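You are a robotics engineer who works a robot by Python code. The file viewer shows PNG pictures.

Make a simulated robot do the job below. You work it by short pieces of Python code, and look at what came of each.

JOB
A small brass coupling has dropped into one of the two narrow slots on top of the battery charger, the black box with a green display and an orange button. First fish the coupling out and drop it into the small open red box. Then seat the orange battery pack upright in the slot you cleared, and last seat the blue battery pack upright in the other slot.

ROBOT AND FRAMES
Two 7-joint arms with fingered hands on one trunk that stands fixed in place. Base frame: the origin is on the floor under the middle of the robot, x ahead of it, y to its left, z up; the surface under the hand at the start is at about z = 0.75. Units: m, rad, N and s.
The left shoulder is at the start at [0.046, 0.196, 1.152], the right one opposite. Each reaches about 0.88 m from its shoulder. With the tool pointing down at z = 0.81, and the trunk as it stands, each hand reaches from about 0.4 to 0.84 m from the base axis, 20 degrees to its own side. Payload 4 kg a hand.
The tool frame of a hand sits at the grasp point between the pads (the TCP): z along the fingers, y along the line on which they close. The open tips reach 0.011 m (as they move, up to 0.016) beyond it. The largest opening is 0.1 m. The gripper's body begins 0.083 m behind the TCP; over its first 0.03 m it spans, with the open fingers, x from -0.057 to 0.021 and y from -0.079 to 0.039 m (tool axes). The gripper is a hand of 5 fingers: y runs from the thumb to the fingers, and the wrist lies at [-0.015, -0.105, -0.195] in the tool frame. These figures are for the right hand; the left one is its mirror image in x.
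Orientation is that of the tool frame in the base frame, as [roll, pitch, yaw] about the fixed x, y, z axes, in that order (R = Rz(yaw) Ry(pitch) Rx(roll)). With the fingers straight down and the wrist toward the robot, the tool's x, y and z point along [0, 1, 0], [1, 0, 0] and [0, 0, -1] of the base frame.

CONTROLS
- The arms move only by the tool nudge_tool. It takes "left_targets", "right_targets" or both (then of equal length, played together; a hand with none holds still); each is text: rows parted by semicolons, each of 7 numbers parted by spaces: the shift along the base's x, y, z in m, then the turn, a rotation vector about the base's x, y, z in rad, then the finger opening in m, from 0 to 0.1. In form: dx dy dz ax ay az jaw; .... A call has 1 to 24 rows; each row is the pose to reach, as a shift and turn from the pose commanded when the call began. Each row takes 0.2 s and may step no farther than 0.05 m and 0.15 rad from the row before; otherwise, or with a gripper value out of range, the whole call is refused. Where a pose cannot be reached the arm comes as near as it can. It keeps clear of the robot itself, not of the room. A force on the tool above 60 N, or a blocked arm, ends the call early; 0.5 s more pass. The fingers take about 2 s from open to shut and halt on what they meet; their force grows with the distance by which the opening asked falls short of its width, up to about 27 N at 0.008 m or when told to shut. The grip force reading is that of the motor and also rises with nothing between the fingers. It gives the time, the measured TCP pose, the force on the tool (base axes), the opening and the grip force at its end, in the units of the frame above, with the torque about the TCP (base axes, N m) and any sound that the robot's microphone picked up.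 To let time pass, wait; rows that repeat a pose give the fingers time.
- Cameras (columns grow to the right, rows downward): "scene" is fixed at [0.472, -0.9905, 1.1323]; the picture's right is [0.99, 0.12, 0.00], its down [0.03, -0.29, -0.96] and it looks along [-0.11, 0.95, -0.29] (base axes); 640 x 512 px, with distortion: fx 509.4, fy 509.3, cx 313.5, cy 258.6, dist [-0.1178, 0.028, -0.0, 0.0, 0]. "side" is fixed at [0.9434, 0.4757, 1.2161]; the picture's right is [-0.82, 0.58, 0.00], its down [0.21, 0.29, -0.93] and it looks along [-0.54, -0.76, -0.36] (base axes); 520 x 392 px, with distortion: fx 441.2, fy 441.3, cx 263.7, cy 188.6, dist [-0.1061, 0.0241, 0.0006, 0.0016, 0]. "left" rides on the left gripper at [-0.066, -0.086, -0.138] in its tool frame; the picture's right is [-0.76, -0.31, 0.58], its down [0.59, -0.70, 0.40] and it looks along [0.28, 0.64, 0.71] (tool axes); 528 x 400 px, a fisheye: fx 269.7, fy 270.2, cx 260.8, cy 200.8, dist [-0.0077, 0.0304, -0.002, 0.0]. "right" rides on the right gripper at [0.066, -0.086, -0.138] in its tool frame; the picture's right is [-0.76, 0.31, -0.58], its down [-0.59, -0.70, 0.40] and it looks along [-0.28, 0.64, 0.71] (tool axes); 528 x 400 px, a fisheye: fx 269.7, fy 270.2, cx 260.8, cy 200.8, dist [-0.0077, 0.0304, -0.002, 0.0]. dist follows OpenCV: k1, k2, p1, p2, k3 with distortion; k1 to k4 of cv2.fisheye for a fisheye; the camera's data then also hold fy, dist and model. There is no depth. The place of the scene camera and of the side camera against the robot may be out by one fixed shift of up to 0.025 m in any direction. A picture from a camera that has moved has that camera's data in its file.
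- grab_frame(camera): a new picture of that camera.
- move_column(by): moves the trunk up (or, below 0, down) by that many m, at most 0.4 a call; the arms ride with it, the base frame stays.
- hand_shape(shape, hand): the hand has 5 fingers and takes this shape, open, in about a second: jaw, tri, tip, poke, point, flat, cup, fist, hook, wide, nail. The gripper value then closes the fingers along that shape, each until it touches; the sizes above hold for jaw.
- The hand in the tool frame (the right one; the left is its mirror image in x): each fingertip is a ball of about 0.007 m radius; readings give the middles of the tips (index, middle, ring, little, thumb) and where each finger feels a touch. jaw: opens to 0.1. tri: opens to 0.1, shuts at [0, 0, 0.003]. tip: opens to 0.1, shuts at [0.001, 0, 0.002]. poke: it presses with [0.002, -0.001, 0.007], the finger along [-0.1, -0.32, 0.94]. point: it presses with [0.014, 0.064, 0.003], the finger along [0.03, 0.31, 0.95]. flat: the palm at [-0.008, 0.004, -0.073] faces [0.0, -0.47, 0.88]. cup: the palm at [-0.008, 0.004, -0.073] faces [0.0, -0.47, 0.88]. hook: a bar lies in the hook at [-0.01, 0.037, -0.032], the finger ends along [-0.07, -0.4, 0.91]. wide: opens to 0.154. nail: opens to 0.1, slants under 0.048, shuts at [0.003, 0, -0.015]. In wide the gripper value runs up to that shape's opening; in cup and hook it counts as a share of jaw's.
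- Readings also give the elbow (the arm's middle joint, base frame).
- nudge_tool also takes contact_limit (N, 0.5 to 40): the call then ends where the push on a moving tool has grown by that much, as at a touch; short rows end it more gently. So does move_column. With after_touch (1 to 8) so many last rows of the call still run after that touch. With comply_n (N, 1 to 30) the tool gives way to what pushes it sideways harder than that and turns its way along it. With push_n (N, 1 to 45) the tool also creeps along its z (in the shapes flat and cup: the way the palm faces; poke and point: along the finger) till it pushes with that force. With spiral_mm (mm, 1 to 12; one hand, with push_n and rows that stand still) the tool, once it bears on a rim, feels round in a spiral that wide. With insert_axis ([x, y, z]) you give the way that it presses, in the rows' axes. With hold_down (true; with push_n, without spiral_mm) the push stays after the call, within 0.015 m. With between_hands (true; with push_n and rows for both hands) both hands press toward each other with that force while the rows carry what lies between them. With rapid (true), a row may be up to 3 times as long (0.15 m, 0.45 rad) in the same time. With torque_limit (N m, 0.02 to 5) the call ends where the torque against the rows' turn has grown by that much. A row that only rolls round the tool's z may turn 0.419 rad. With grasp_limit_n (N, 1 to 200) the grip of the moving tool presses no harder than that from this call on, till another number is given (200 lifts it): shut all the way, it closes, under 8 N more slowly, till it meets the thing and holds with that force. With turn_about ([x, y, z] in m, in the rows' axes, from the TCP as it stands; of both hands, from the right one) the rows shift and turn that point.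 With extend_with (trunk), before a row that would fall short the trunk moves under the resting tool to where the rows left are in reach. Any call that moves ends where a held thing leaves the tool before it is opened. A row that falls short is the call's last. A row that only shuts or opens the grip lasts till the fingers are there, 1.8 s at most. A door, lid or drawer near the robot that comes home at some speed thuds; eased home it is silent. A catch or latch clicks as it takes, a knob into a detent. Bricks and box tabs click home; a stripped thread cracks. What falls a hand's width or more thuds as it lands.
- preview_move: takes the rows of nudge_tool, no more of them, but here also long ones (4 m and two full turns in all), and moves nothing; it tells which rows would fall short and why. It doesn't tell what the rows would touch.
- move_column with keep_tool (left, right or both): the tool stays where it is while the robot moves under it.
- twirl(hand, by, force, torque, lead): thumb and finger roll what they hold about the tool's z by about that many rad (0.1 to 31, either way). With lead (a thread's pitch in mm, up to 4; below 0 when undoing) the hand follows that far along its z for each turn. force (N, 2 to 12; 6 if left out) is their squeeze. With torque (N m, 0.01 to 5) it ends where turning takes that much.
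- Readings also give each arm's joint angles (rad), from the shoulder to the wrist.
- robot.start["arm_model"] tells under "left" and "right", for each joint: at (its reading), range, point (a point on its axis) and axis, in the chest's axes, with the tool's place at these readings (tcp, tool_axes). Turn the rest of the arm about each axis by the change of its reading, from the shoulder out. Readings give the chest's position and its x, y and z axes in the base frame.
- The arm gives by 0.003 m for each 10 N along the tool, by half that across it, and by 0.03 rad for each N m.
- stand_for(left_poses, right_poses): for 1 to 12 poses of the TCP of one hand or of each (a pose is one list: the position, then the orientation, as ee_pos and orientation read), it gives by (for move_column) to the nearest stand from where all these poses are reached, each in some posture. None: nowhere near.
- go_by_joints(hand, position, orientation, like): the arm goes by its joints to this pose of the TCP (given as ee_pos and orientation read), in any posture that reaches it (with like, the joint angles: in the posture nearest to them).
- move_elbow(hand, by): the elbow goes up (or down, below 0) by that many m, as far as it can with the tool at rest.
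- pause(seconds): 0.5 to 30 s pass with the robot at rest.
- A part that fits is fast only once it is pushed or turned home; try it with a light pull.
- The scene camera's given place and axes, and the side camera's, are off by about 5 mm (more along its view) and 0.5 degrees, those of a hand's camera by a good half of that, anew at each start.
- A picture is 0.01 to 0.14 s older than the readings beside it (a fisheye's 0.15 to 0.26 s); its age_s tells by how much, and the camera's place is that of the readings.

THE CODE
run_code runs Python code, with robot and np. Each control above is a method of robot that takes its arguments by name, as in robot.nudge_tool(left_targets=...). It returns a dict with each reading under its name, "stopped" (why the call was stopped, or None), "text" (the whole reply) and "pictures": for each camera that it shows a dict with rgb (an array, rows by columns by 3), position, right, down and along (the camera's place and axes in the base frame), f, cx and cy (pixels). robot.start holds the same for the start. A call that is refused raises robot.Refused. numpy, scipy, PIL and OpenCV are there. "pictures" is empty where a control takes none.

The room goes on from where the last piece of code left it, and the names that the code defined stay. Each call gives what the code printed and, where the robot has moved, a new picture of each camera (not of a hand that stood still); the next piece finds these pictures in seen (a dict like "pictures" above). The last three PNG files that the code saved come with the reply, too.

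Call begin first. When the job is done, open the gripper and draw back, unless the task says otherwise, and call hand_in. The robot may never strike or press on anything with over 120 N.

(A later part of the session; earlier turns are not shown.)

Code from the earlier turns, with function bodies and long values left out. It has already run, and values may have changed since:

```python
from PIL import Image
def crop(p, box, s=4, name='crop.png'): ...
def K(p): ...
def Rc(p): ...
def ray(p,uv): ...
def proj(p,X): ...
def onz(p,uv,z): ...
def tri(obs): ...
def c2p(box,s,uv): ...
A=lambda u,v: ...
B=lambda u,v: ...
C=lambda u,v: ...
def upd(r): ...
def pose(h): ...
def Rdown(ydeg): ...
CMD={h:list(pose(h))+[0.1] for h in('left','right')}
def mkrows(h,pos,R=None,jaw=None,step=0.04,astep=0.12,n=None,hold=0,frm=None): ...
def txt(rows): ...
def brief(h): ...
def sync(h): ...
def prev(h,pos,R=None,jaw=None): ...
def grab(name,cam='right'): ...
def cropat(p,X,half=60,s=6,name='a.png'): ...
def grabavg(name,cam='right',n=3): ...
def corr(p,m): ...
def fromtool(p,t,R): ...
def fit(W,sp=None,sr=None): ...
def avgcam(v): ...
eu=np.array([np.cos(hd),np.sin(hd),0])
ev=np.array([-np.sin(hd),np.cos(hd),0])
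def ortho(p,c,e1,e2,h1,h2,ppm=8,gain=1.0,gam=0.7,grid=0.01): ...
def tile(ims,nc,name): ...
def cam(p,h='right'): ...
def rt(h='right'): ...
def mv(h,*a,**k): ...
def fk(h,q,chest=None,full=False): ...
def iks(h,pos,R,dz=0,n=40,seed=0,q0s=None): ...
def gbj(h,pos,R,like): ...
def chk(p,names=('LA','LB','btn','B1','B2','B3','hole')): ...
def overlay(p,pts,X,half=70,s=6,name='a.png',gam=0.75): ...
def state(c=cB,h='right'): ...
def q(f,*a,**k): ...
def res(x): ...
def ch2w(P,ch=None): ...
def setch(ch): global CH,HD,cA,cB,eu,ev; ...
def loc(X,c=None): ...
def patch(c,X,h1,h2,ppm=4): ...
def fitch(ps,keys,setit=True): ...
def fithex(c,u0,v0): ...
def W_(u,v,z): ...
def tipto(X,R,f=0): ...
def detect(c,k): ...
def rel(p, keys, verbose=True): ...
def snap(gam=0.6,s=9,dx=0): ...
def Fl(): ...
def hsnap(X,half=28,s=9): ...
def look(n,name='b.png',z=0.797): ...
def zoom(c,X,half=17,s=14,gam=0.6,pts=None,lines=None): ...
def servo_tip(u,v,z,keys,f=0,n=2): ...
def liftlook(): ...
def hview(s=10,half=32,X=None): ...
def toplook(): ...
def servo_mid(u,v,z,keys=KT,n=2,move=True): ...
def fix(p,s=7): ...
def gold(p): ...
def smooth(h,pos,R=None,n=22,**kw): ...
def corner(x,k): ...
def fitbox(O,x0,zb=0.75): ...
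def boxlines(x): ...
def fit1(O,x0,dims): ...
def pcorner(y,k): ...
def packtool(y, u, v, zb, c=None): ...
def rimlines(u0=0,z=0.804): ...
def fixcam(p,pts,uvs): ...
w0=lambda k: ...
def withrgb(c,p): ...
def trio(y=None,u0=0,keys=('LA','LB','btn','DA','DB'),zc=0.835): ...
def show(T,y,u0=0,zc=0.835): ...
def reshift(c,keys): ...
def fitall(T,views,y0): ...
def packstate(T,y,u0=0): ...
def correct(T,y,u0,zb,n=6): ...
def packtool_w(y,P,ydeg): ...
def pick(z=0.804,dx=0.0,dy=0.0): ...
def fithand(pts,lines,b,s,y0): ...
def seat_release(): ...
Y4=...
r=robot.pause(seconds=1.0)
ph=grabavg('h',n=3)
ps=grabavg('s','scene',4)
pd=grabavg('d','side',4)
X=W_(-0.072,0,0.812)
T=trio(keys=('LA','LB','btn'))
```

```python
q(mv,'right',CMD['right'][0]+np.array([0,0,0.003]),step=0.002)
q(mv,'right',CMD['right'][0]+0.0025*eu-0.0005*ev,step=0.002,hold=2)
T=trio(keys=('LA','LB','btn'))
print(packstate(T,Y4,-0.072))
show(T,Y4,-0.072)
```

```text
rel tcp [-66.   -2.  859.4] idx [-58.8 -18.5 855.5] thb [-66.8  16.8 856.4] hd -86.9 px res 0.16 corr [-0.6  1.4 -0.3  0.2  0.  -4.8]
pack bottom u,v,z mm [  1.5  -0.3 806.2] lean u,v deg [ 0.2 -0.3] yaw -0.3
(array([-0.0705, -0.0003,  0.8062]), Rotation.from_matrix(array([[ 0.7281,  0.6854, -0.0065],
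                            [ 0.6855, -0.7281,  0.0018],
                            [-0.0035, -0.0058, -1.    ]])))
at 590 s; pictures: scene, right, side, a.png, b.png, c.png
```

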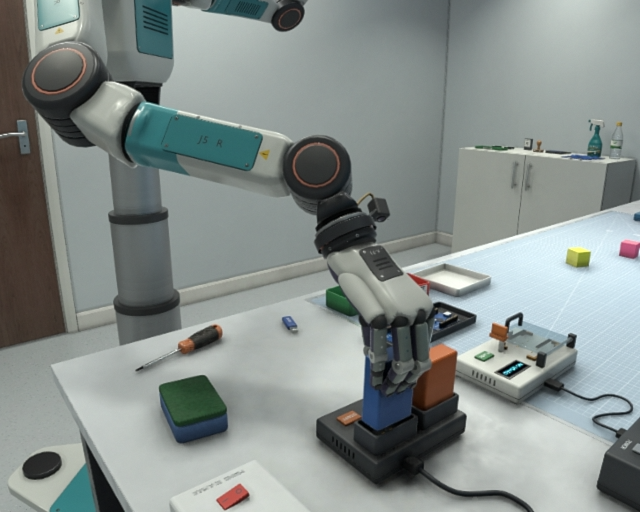

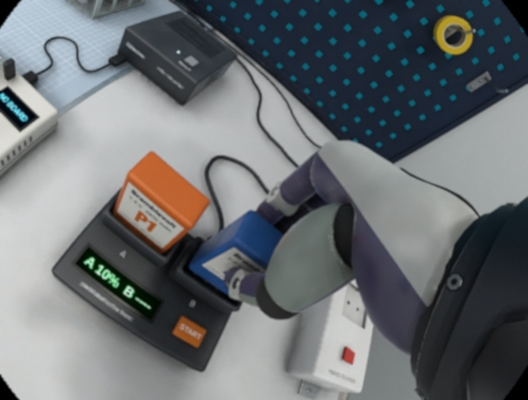

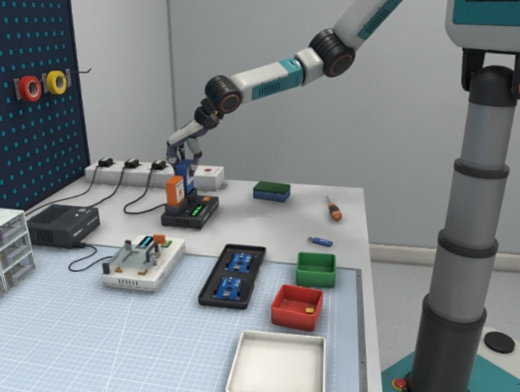

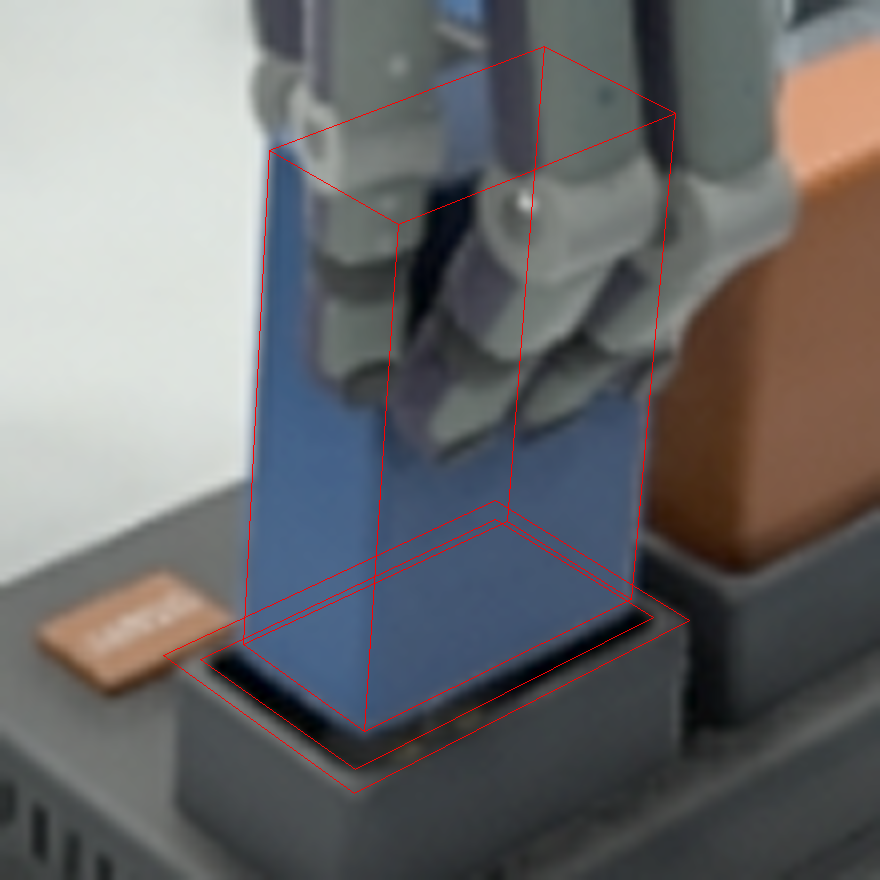

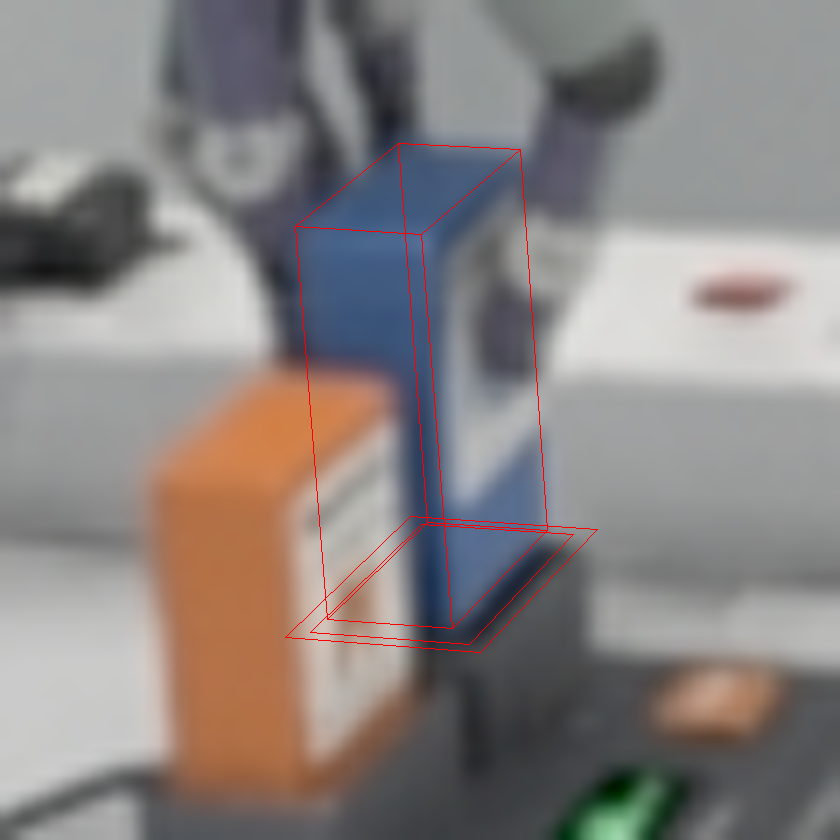

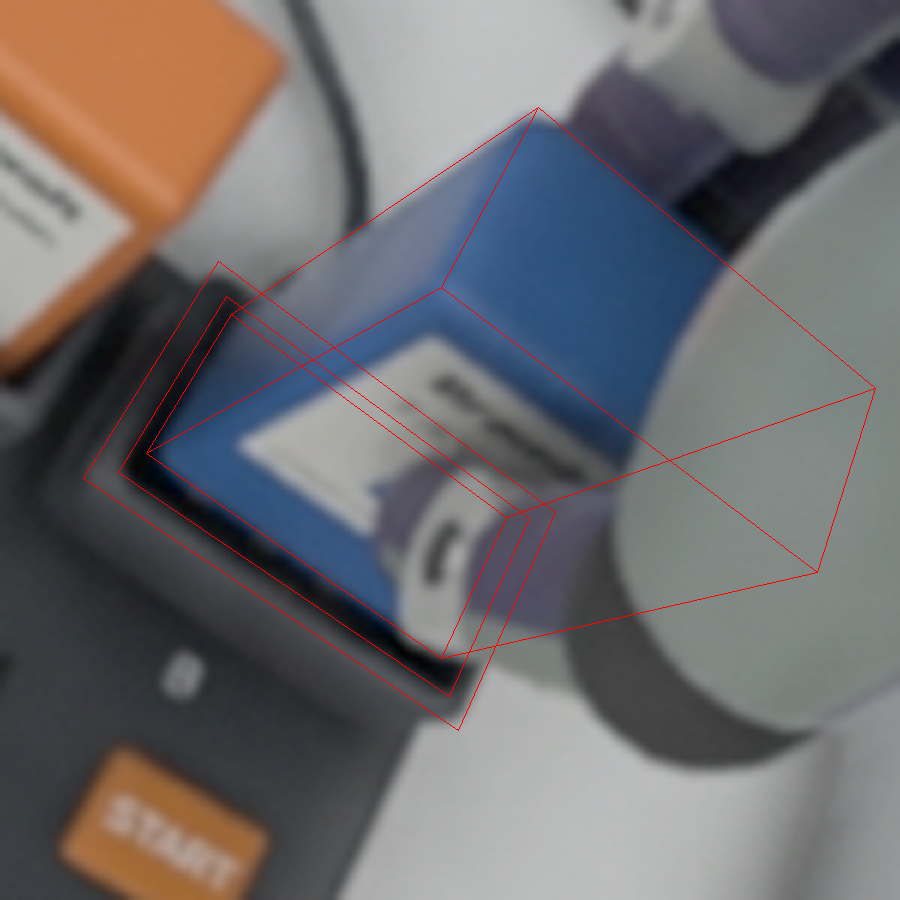

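```python
r=mv('right',CMD['right'][0]+np.array([0,0,-0.028]),step=0.0015,contact_limit=3)
print(pose('right')[0])
T=trio(keys=('LA','LB','btn'))
print(packstate(T,Y4,-0.072))
show(T,Y4,-0.072)
```

```text
right pos [ 0.5127 -0.5008  0.8381] rpy [-180.     0.3   47. ] F [-0.7, 0.1, 0.0] M [0.0, 0.02, 0.0] w 0.0197 grip 14.5 stopped stopped in row 17 (right hand): the force on the tool changed by as much as was asked; the commanded pose now lies on the row's line, as far along as the tool got
[ 0.5127 -0.5008  0.8381]
rel tcp [-65.4  -2.7 837.5] idx [-58.7 -18.5 834.5] thb [-66.3  16.1 834.6] hd -86.8 px res 0.10 corr [-0.3  0.5 -0.3  0.1 -0.  -4.1]
pack bottom u,v,z mm [  2.1  -0.8 784.4] lean u,v deg [ 0.2 -0.4] yaw -0.3
(array([-0.0699, -0.0008,  0.7844]), Rotation.from_matrix(array([[ 0.7275,  0.6861, -0.0078],
                            [ 0.6861, -0.7275,  0.0033],
                            [-0.0034, -0.0077, -1.    ]])))
at 596 s; pictures: scene, right, side, a.png, b.png, c.png
```

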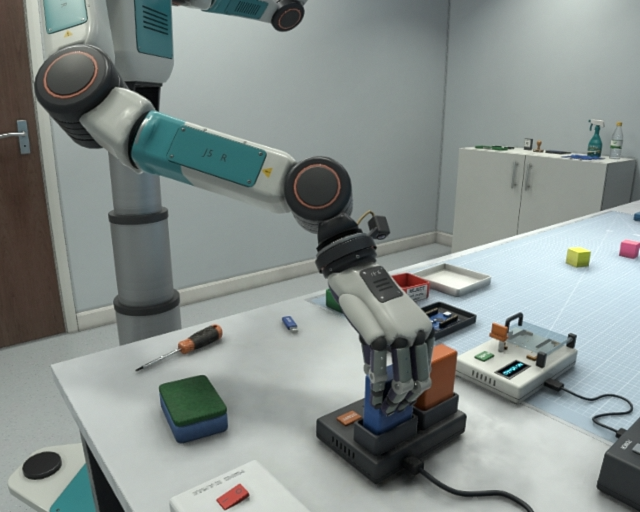

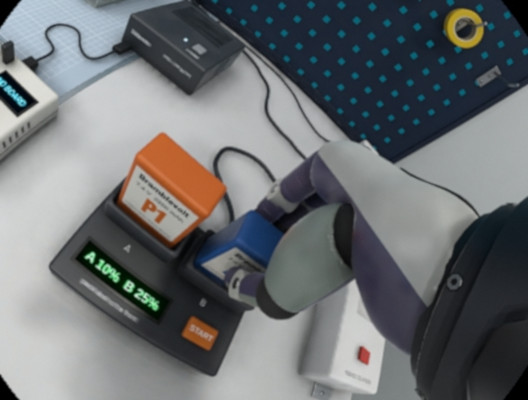

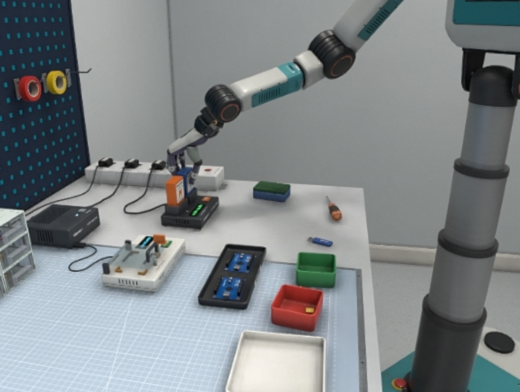

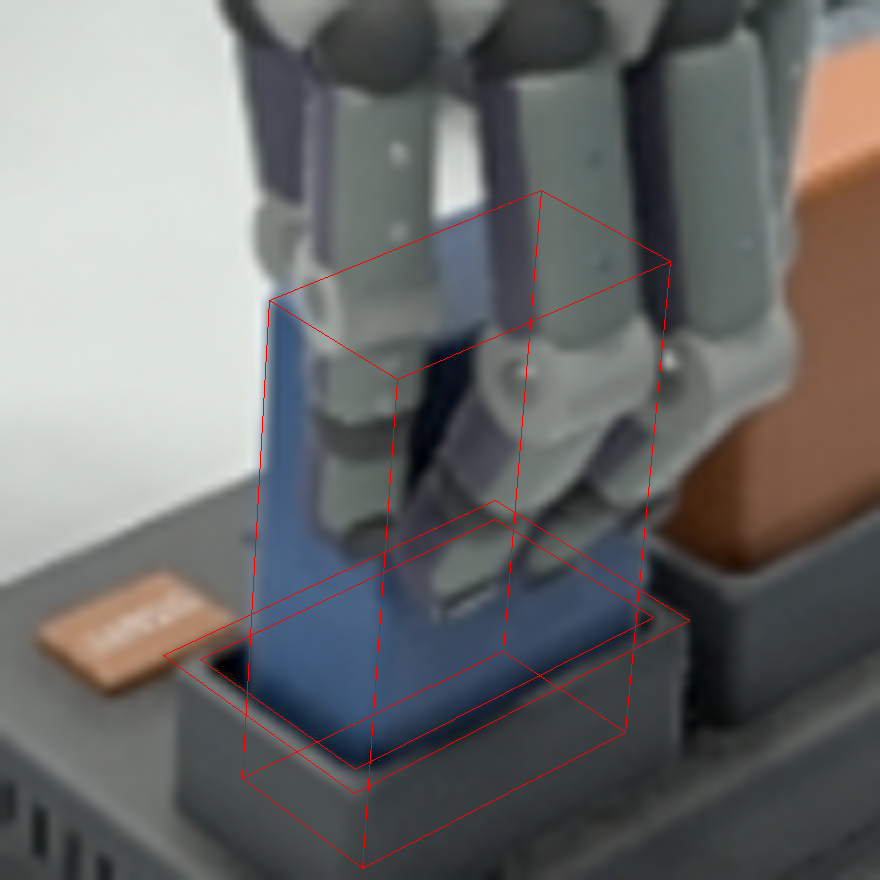

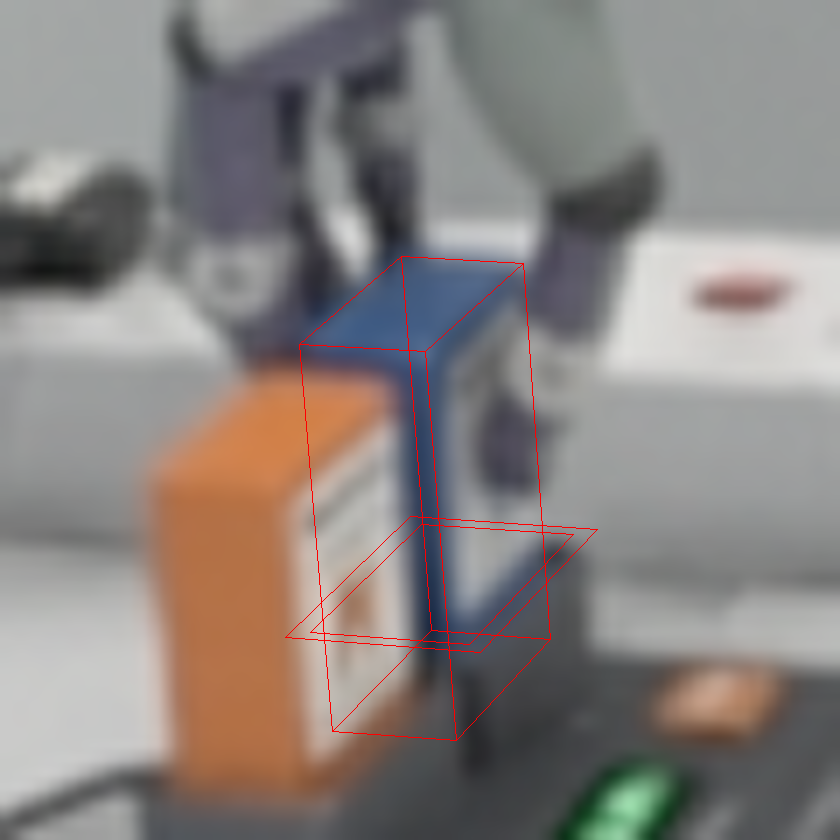

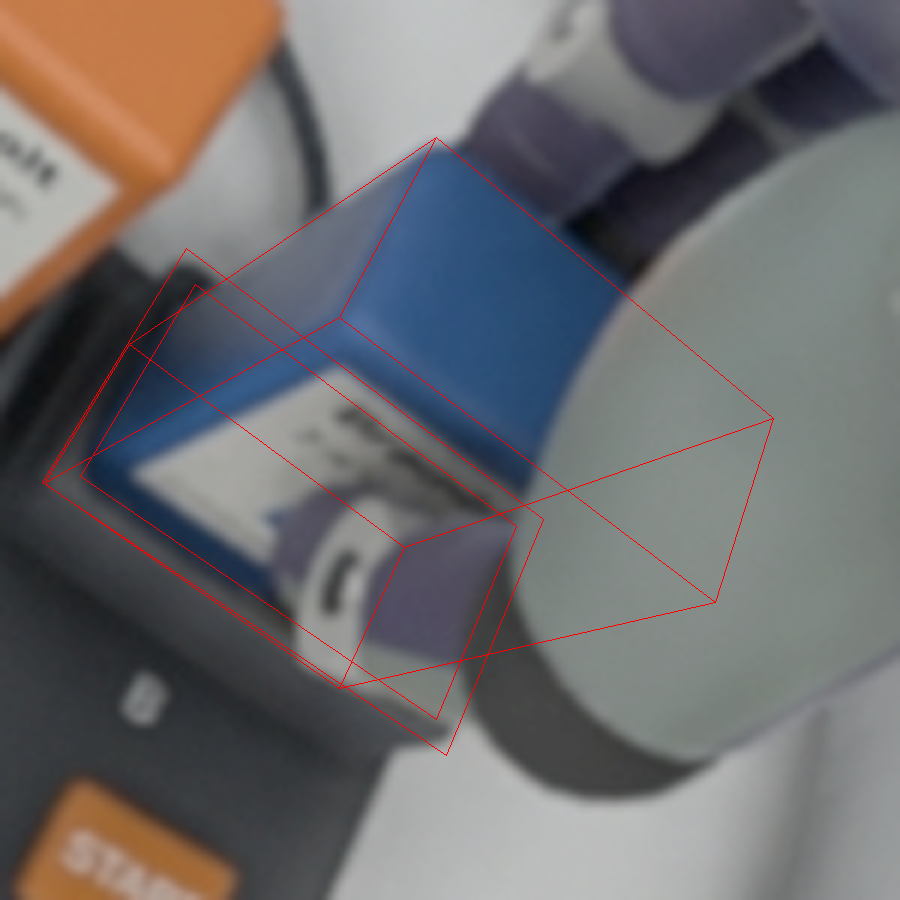

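```python
seat_release()
p=grabavg('h',n=3)
Image.fromarray(ortho(cam(p),W_(-0.03,0.04,0.7803),-eu,-ev,0.075,0.04,7,1.2,grid=None)).save('a.png')
print(CMD['right'][0],CMD['right'][2])
```

```text
right pos [ 0.5136 -0.5013  0.8377] rpy [179.9   0.2  47. ] F [-1.4, -1.6, 4.1] M [0.01, 0.02, 0.01] w 0.0197 grip 13.7 stopped None
sank mm 0.4 [-1.28, -1.33, 3.21] []
[-1.16, -1.19, 4.13]
right pos [ 0.5134 -0.5008  0.838 ] rpy [179.9   0.3  47. ] F [-0.3, -1.8, 2.1] M [0.0, -0.02, -0.01] w 0.0198 grip 13.8 stopped None
[-0.76, -1.56, 1.69]
right pos [ 0.5137 -0.4998  0.837 ] rpy [179.9   0.2  47. ] F [0.3, -1.3, 2.6] M [-0.02, 0.0, 0.03] w 0.0205 grip 4.3 stopped None
right pos [ 0.5128 -0.4997  0.8354] rpy [179.9   0.2  47. ] F [0.0, 0.1, 0.1] M [-0.02, -0.01, -0.01] w 0.0486 grip 0.1 stopped None
right pos [ 0.5146 -0.5002  0.9114] rpy [180.    0.3  46.9] F [0.0, -0.4, 0.3] M [0.03, 0.0, 0.0] w 0.0486 grip 0.1 stopped None
[ 0.5136 -0.5013  0.9139] 0.05
at 608 s; pictures: scene, right, side, a.png
```

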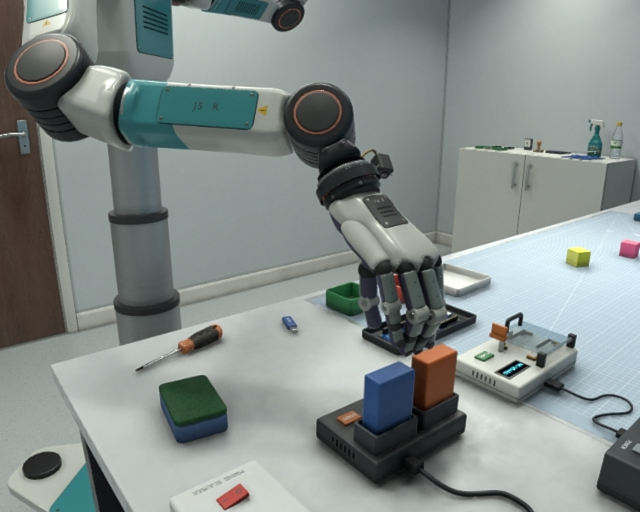

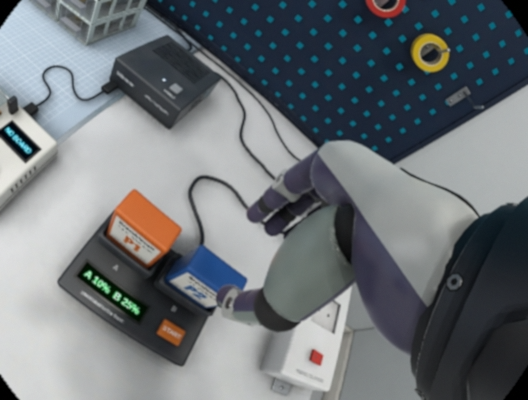

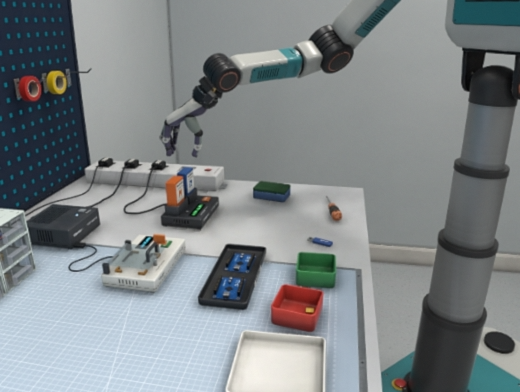

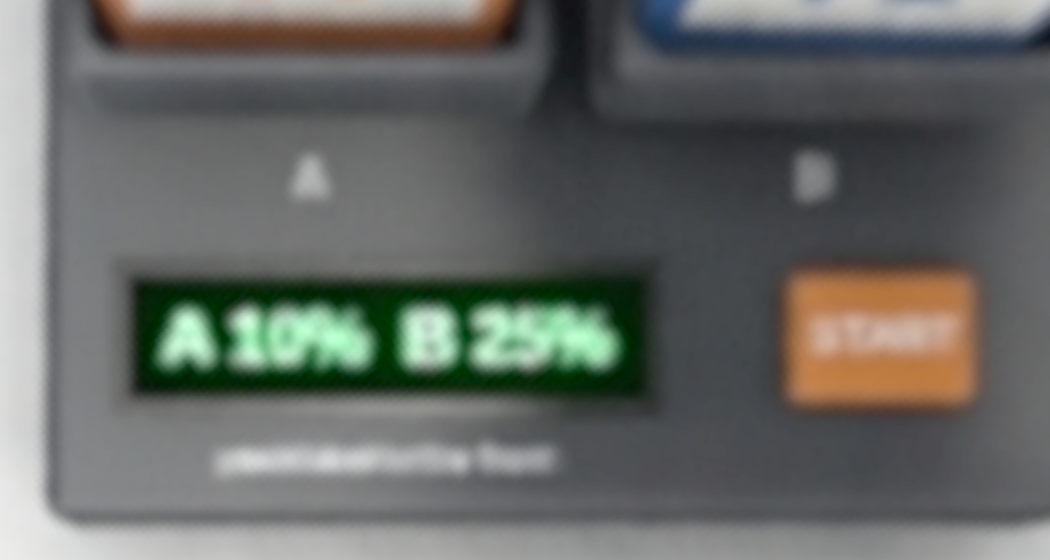

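```python
q(mv,'right',CMD['right'][0]+np.array([0,0,0.07]),jaw=0.1,step=0.01)
print(robot.preview_move(right_targets='-0.07 0.12 0.03 0 0 0 0.1')['text'][:400])
r=mv('right',CMD['right'][0]+np.array([-0.07,0.12,0.03]),step=0.012,hold=2)
robot.pause(seconds=2)
ps=grabavg('s','scene',4); pd=grabavg('d','side',4); ph=grabavg('h',n=3)
cropat(ps,W_(-0.036,0,0.81),85,5,'a.png')
Image.fromarray(pd['rgb'][150:345,140:350]).resize((210*4,195*4),Image.BICUBIC).save('b.png')
cropat(ph,W_(-0.036,0.02,0.80),75,6,'c.png')
```

```text
every row is in reach
right fingertips at the last pose, as now bent (base frame): [[0.488, -0.413, 1.011], [0.478, -0.427, 1.007], [0.467, -0.439, 1.011], [0.453, -0.449, 1.032], [0.401, -0.341, 1.007]]
right pos [ 0.444  -0.3795  1.0116] rpy [180.    0.2  47. ] F [0.8, -0.5, 0.6] M [0.02, 0.0, -0.01] w 0.0991 grip 0.0 stopped None
a.png box (332, 317, 502, 487) s 5
c.png box (131, 155, 281, 305) s 6
at 616 s; pictures: scene, right, side, a.png, b.png, c.png
```

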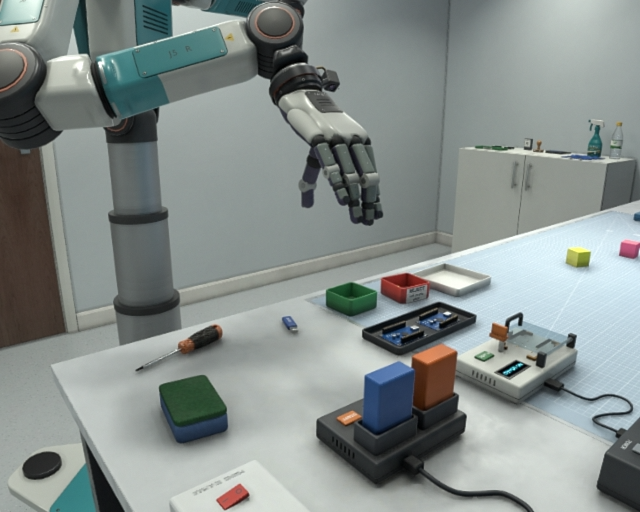

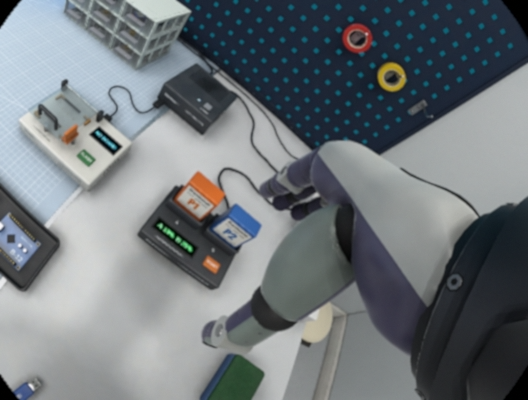

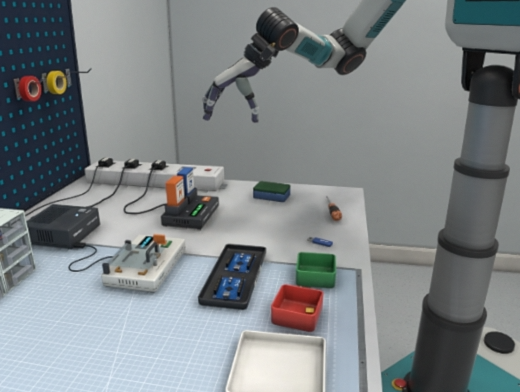

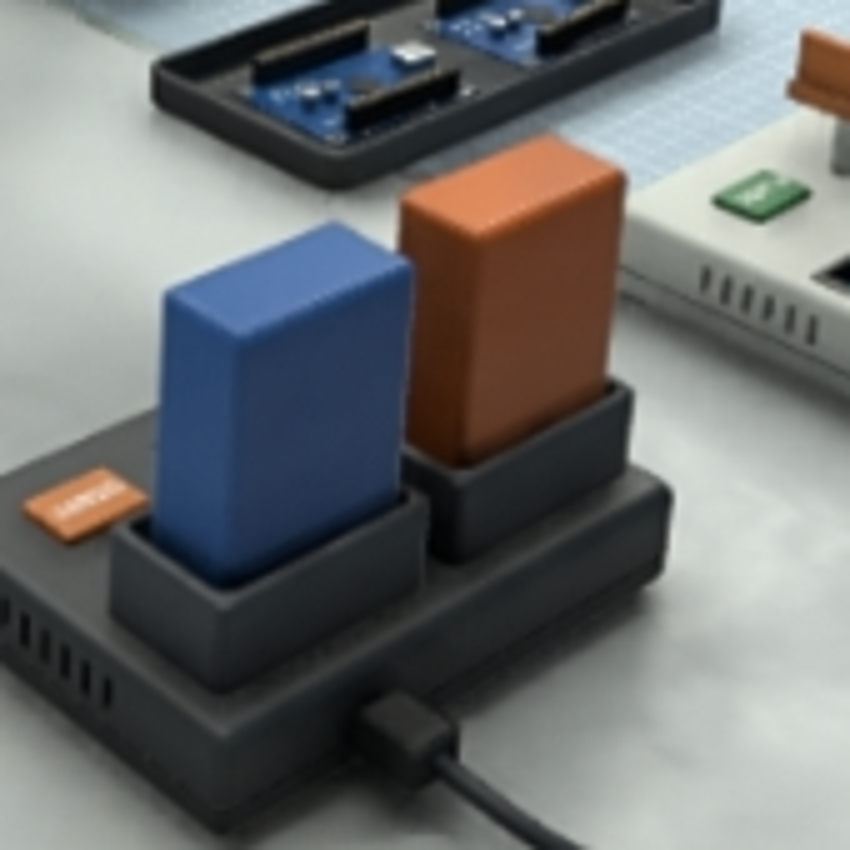

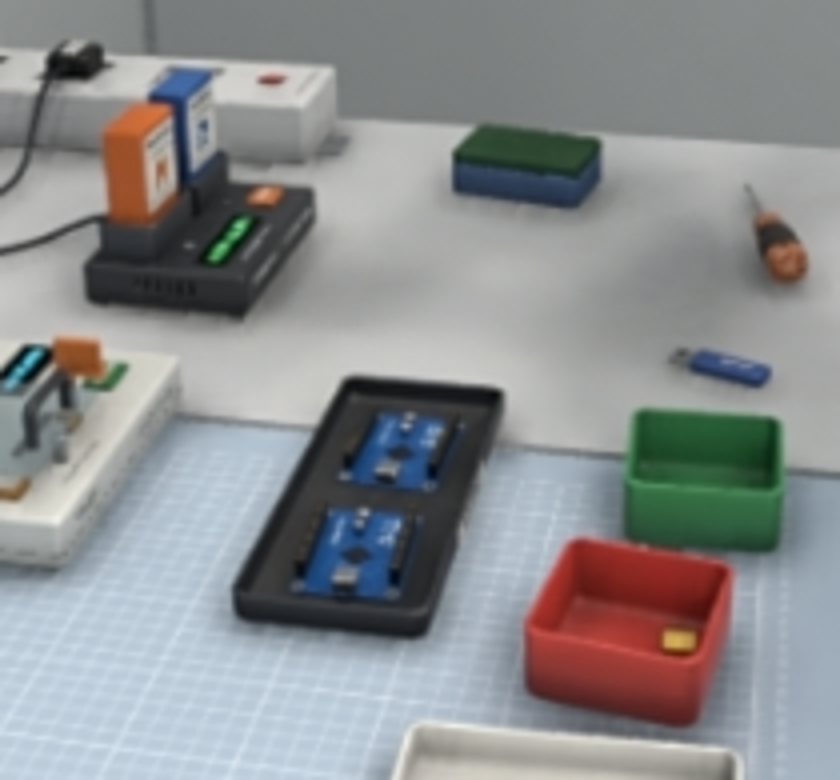

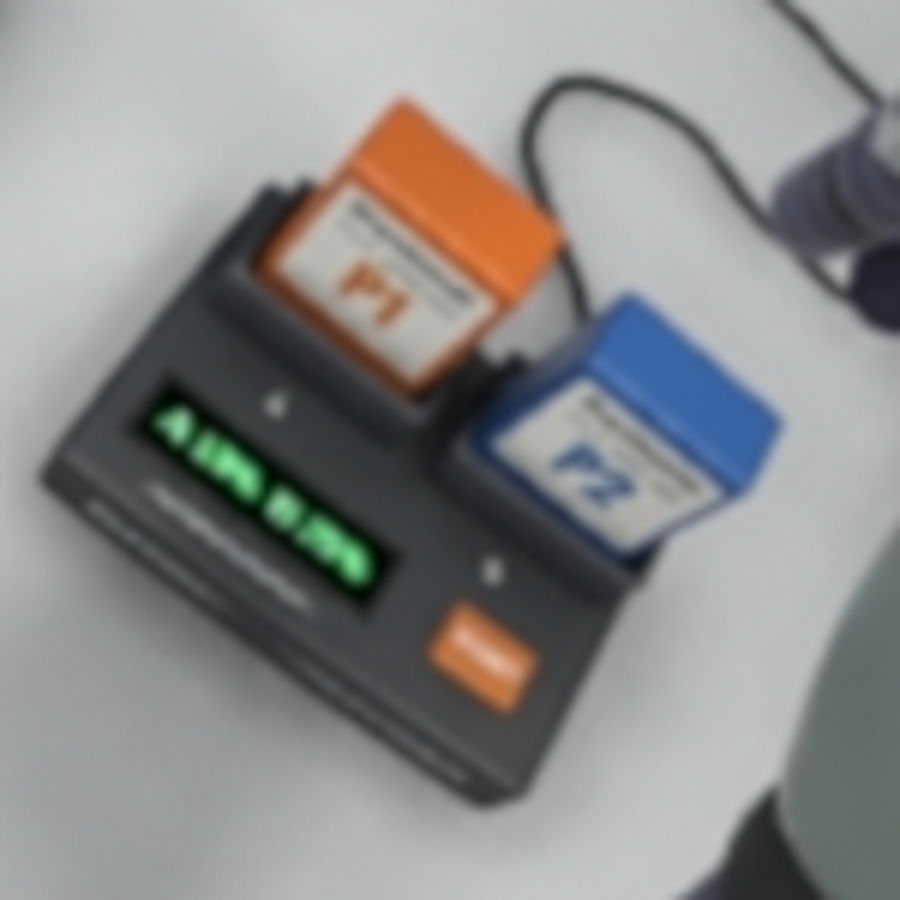

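```python
a=robot.start['pictures']['scene']['rgb']; b=ps['rgb']
Image.fromarray(np.concatenate([a[200:],b[200:]],0).astype(np.uint8)).resize((960,936)).save('a.png')
a=robot.start['pictures']['side']['rgb']; b=pd['rgb']
Image.fromarray(np.concatenate([a[130:],b[130:]],0).astype(np.uint8)).resize((936,943)).save('b.png')
```

```text
at 616 s; pictures: a.png, b.png
```

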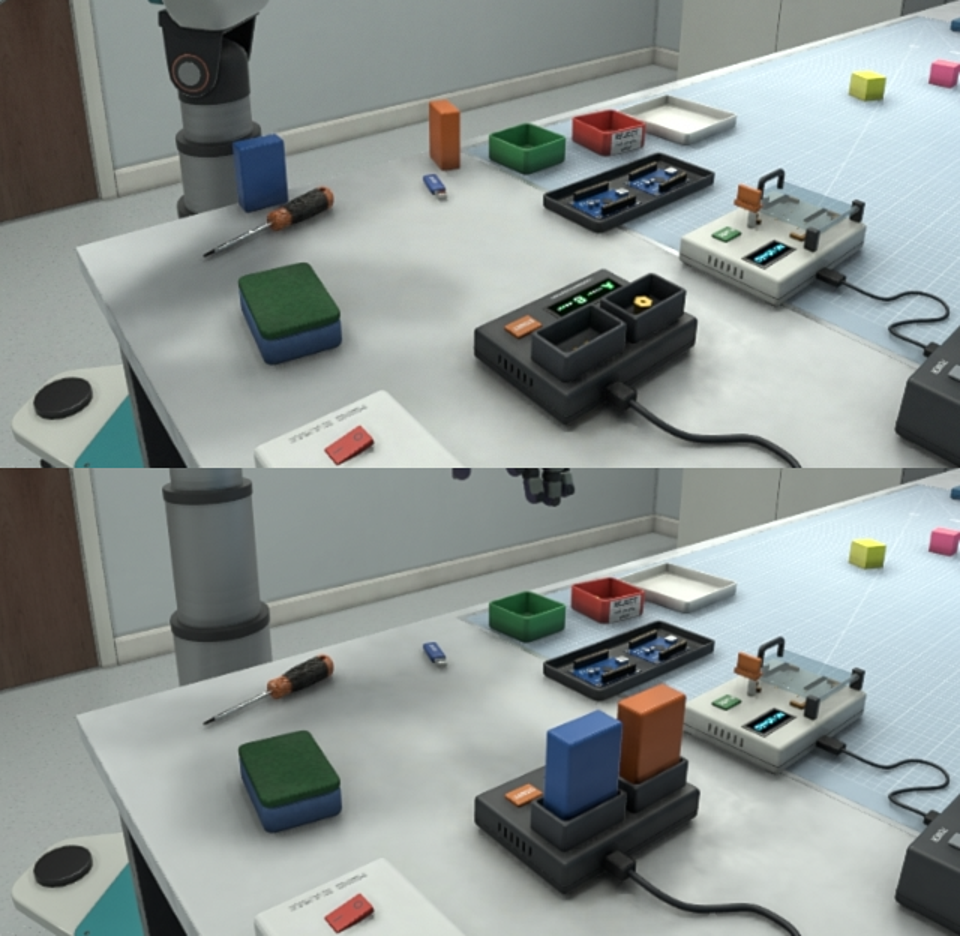

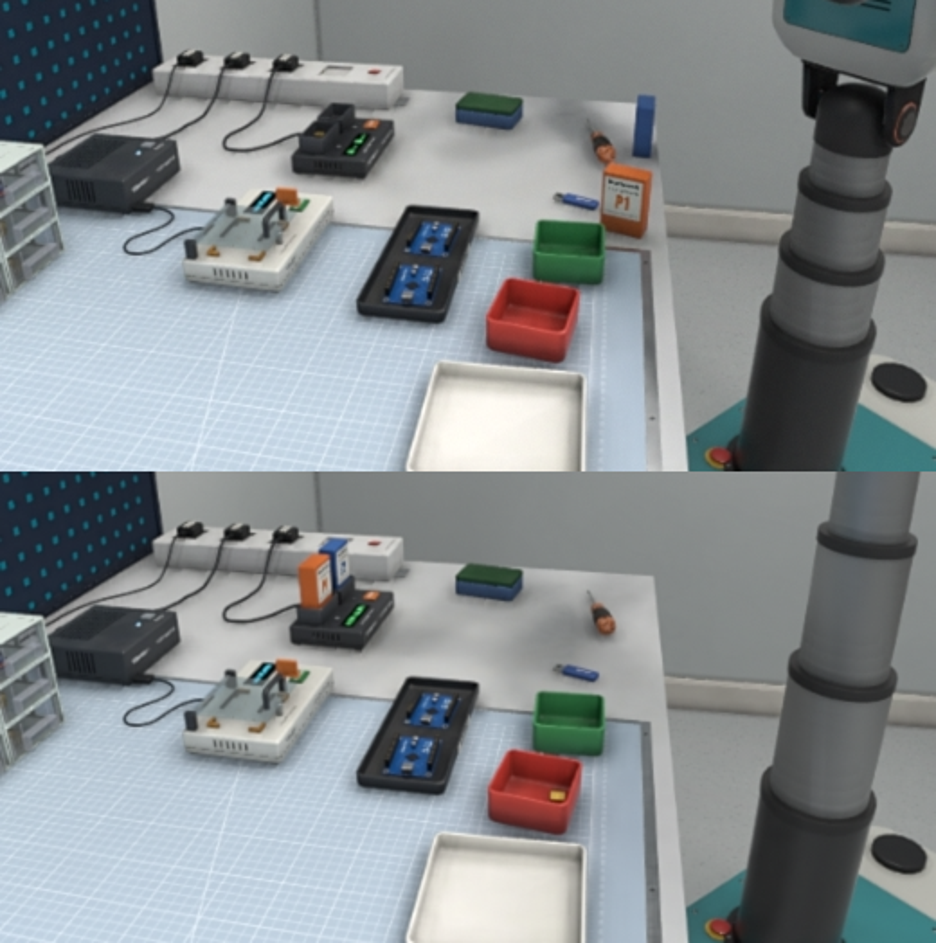

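```python
import cv2
def shift(a,b,box):
    x0,y0,x1,y1=box
    A=a[y0:y1,x0:x1].astype(np.float32).mean(2); B=b[y0:y1,x0:x1].astype(np.float32).mean(2)
    W=np.eye(2,3,dtype=np.float32)
    cc,W=cv2.findTransformECC(A,B,W,cv2.MOTION_TRANSLATION,(3,100,1e-6),None,3)
    return np.round(W[:,2],2),round(cc,3)
a=robot.start['pictures']['side']['rgb']; b=pd['rgb']
print('side red',shift(a,b,(266,288,328,335)),'green',shift(a,b,(292,258,333,286)),'tray',shift(a,b,(196,240,268,312)),'white',shift(a,b,(222,334,330,388)))
a=robot.start['pictures']['scene']['rgb']; b=ps['rgb']
print('scene red',shift(a,b,(379,270,432,305)),'green',shift(a,b,(322,278,378,318)),'driver',shift(a,b,(175,338,226,357)),'usb',shift(a,b,(276,312,304,337)))
```

```text
side red (array([1.45, 0.18], dtype=float32), 0.93) green (array([-0.04, -0.18], dtype=float32), 0.978) tray (array([ 0.01, -0.01], dtype=float32), 0.998) white (array([-0.14,  0.05], dtype=float32), 0.985)
Traceback (most recent call last):
  File "code99", line 11, in <module>
    print('scene red',shift(a,b,(379,270,432,305)),'green',shift(a,b,(322,278,378,318)),'driver',shift(a,b,(175,338,226,357)),'usb',shift(a,b,(276,312,304,337)))
                                                                                                                                    ~~~~~^^^^^^^^^^^^^^^^^^^^^^^
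  File "code99", line 6, in shift
    cc,W=cv2.findTransformECC(A,B,W,cv2.MOTION_TRANSLATION,(3,100,1e-6),None,3)
         ~~~~~~~~~~~~~~~~~~~~^^^^^^^^^^^^^^^^^^^^^^^^^^^^^^^^^^^^^^^^^^^^^^^^^^
cv2.error: OpenCV(4.12.0) /io/opencv/modules/video/src/ecc.cpp:589: error: (-7:Iterations do not converge) The algorithm stopped before its convergence. The correlation is going to be minimized. Images may be uncorrelated or non-overlapped in function 'findTransformECC'
at 616 s; pictures: none, as the robot has not moved
```

Request:
hand_in()

```text
Handed in.
```

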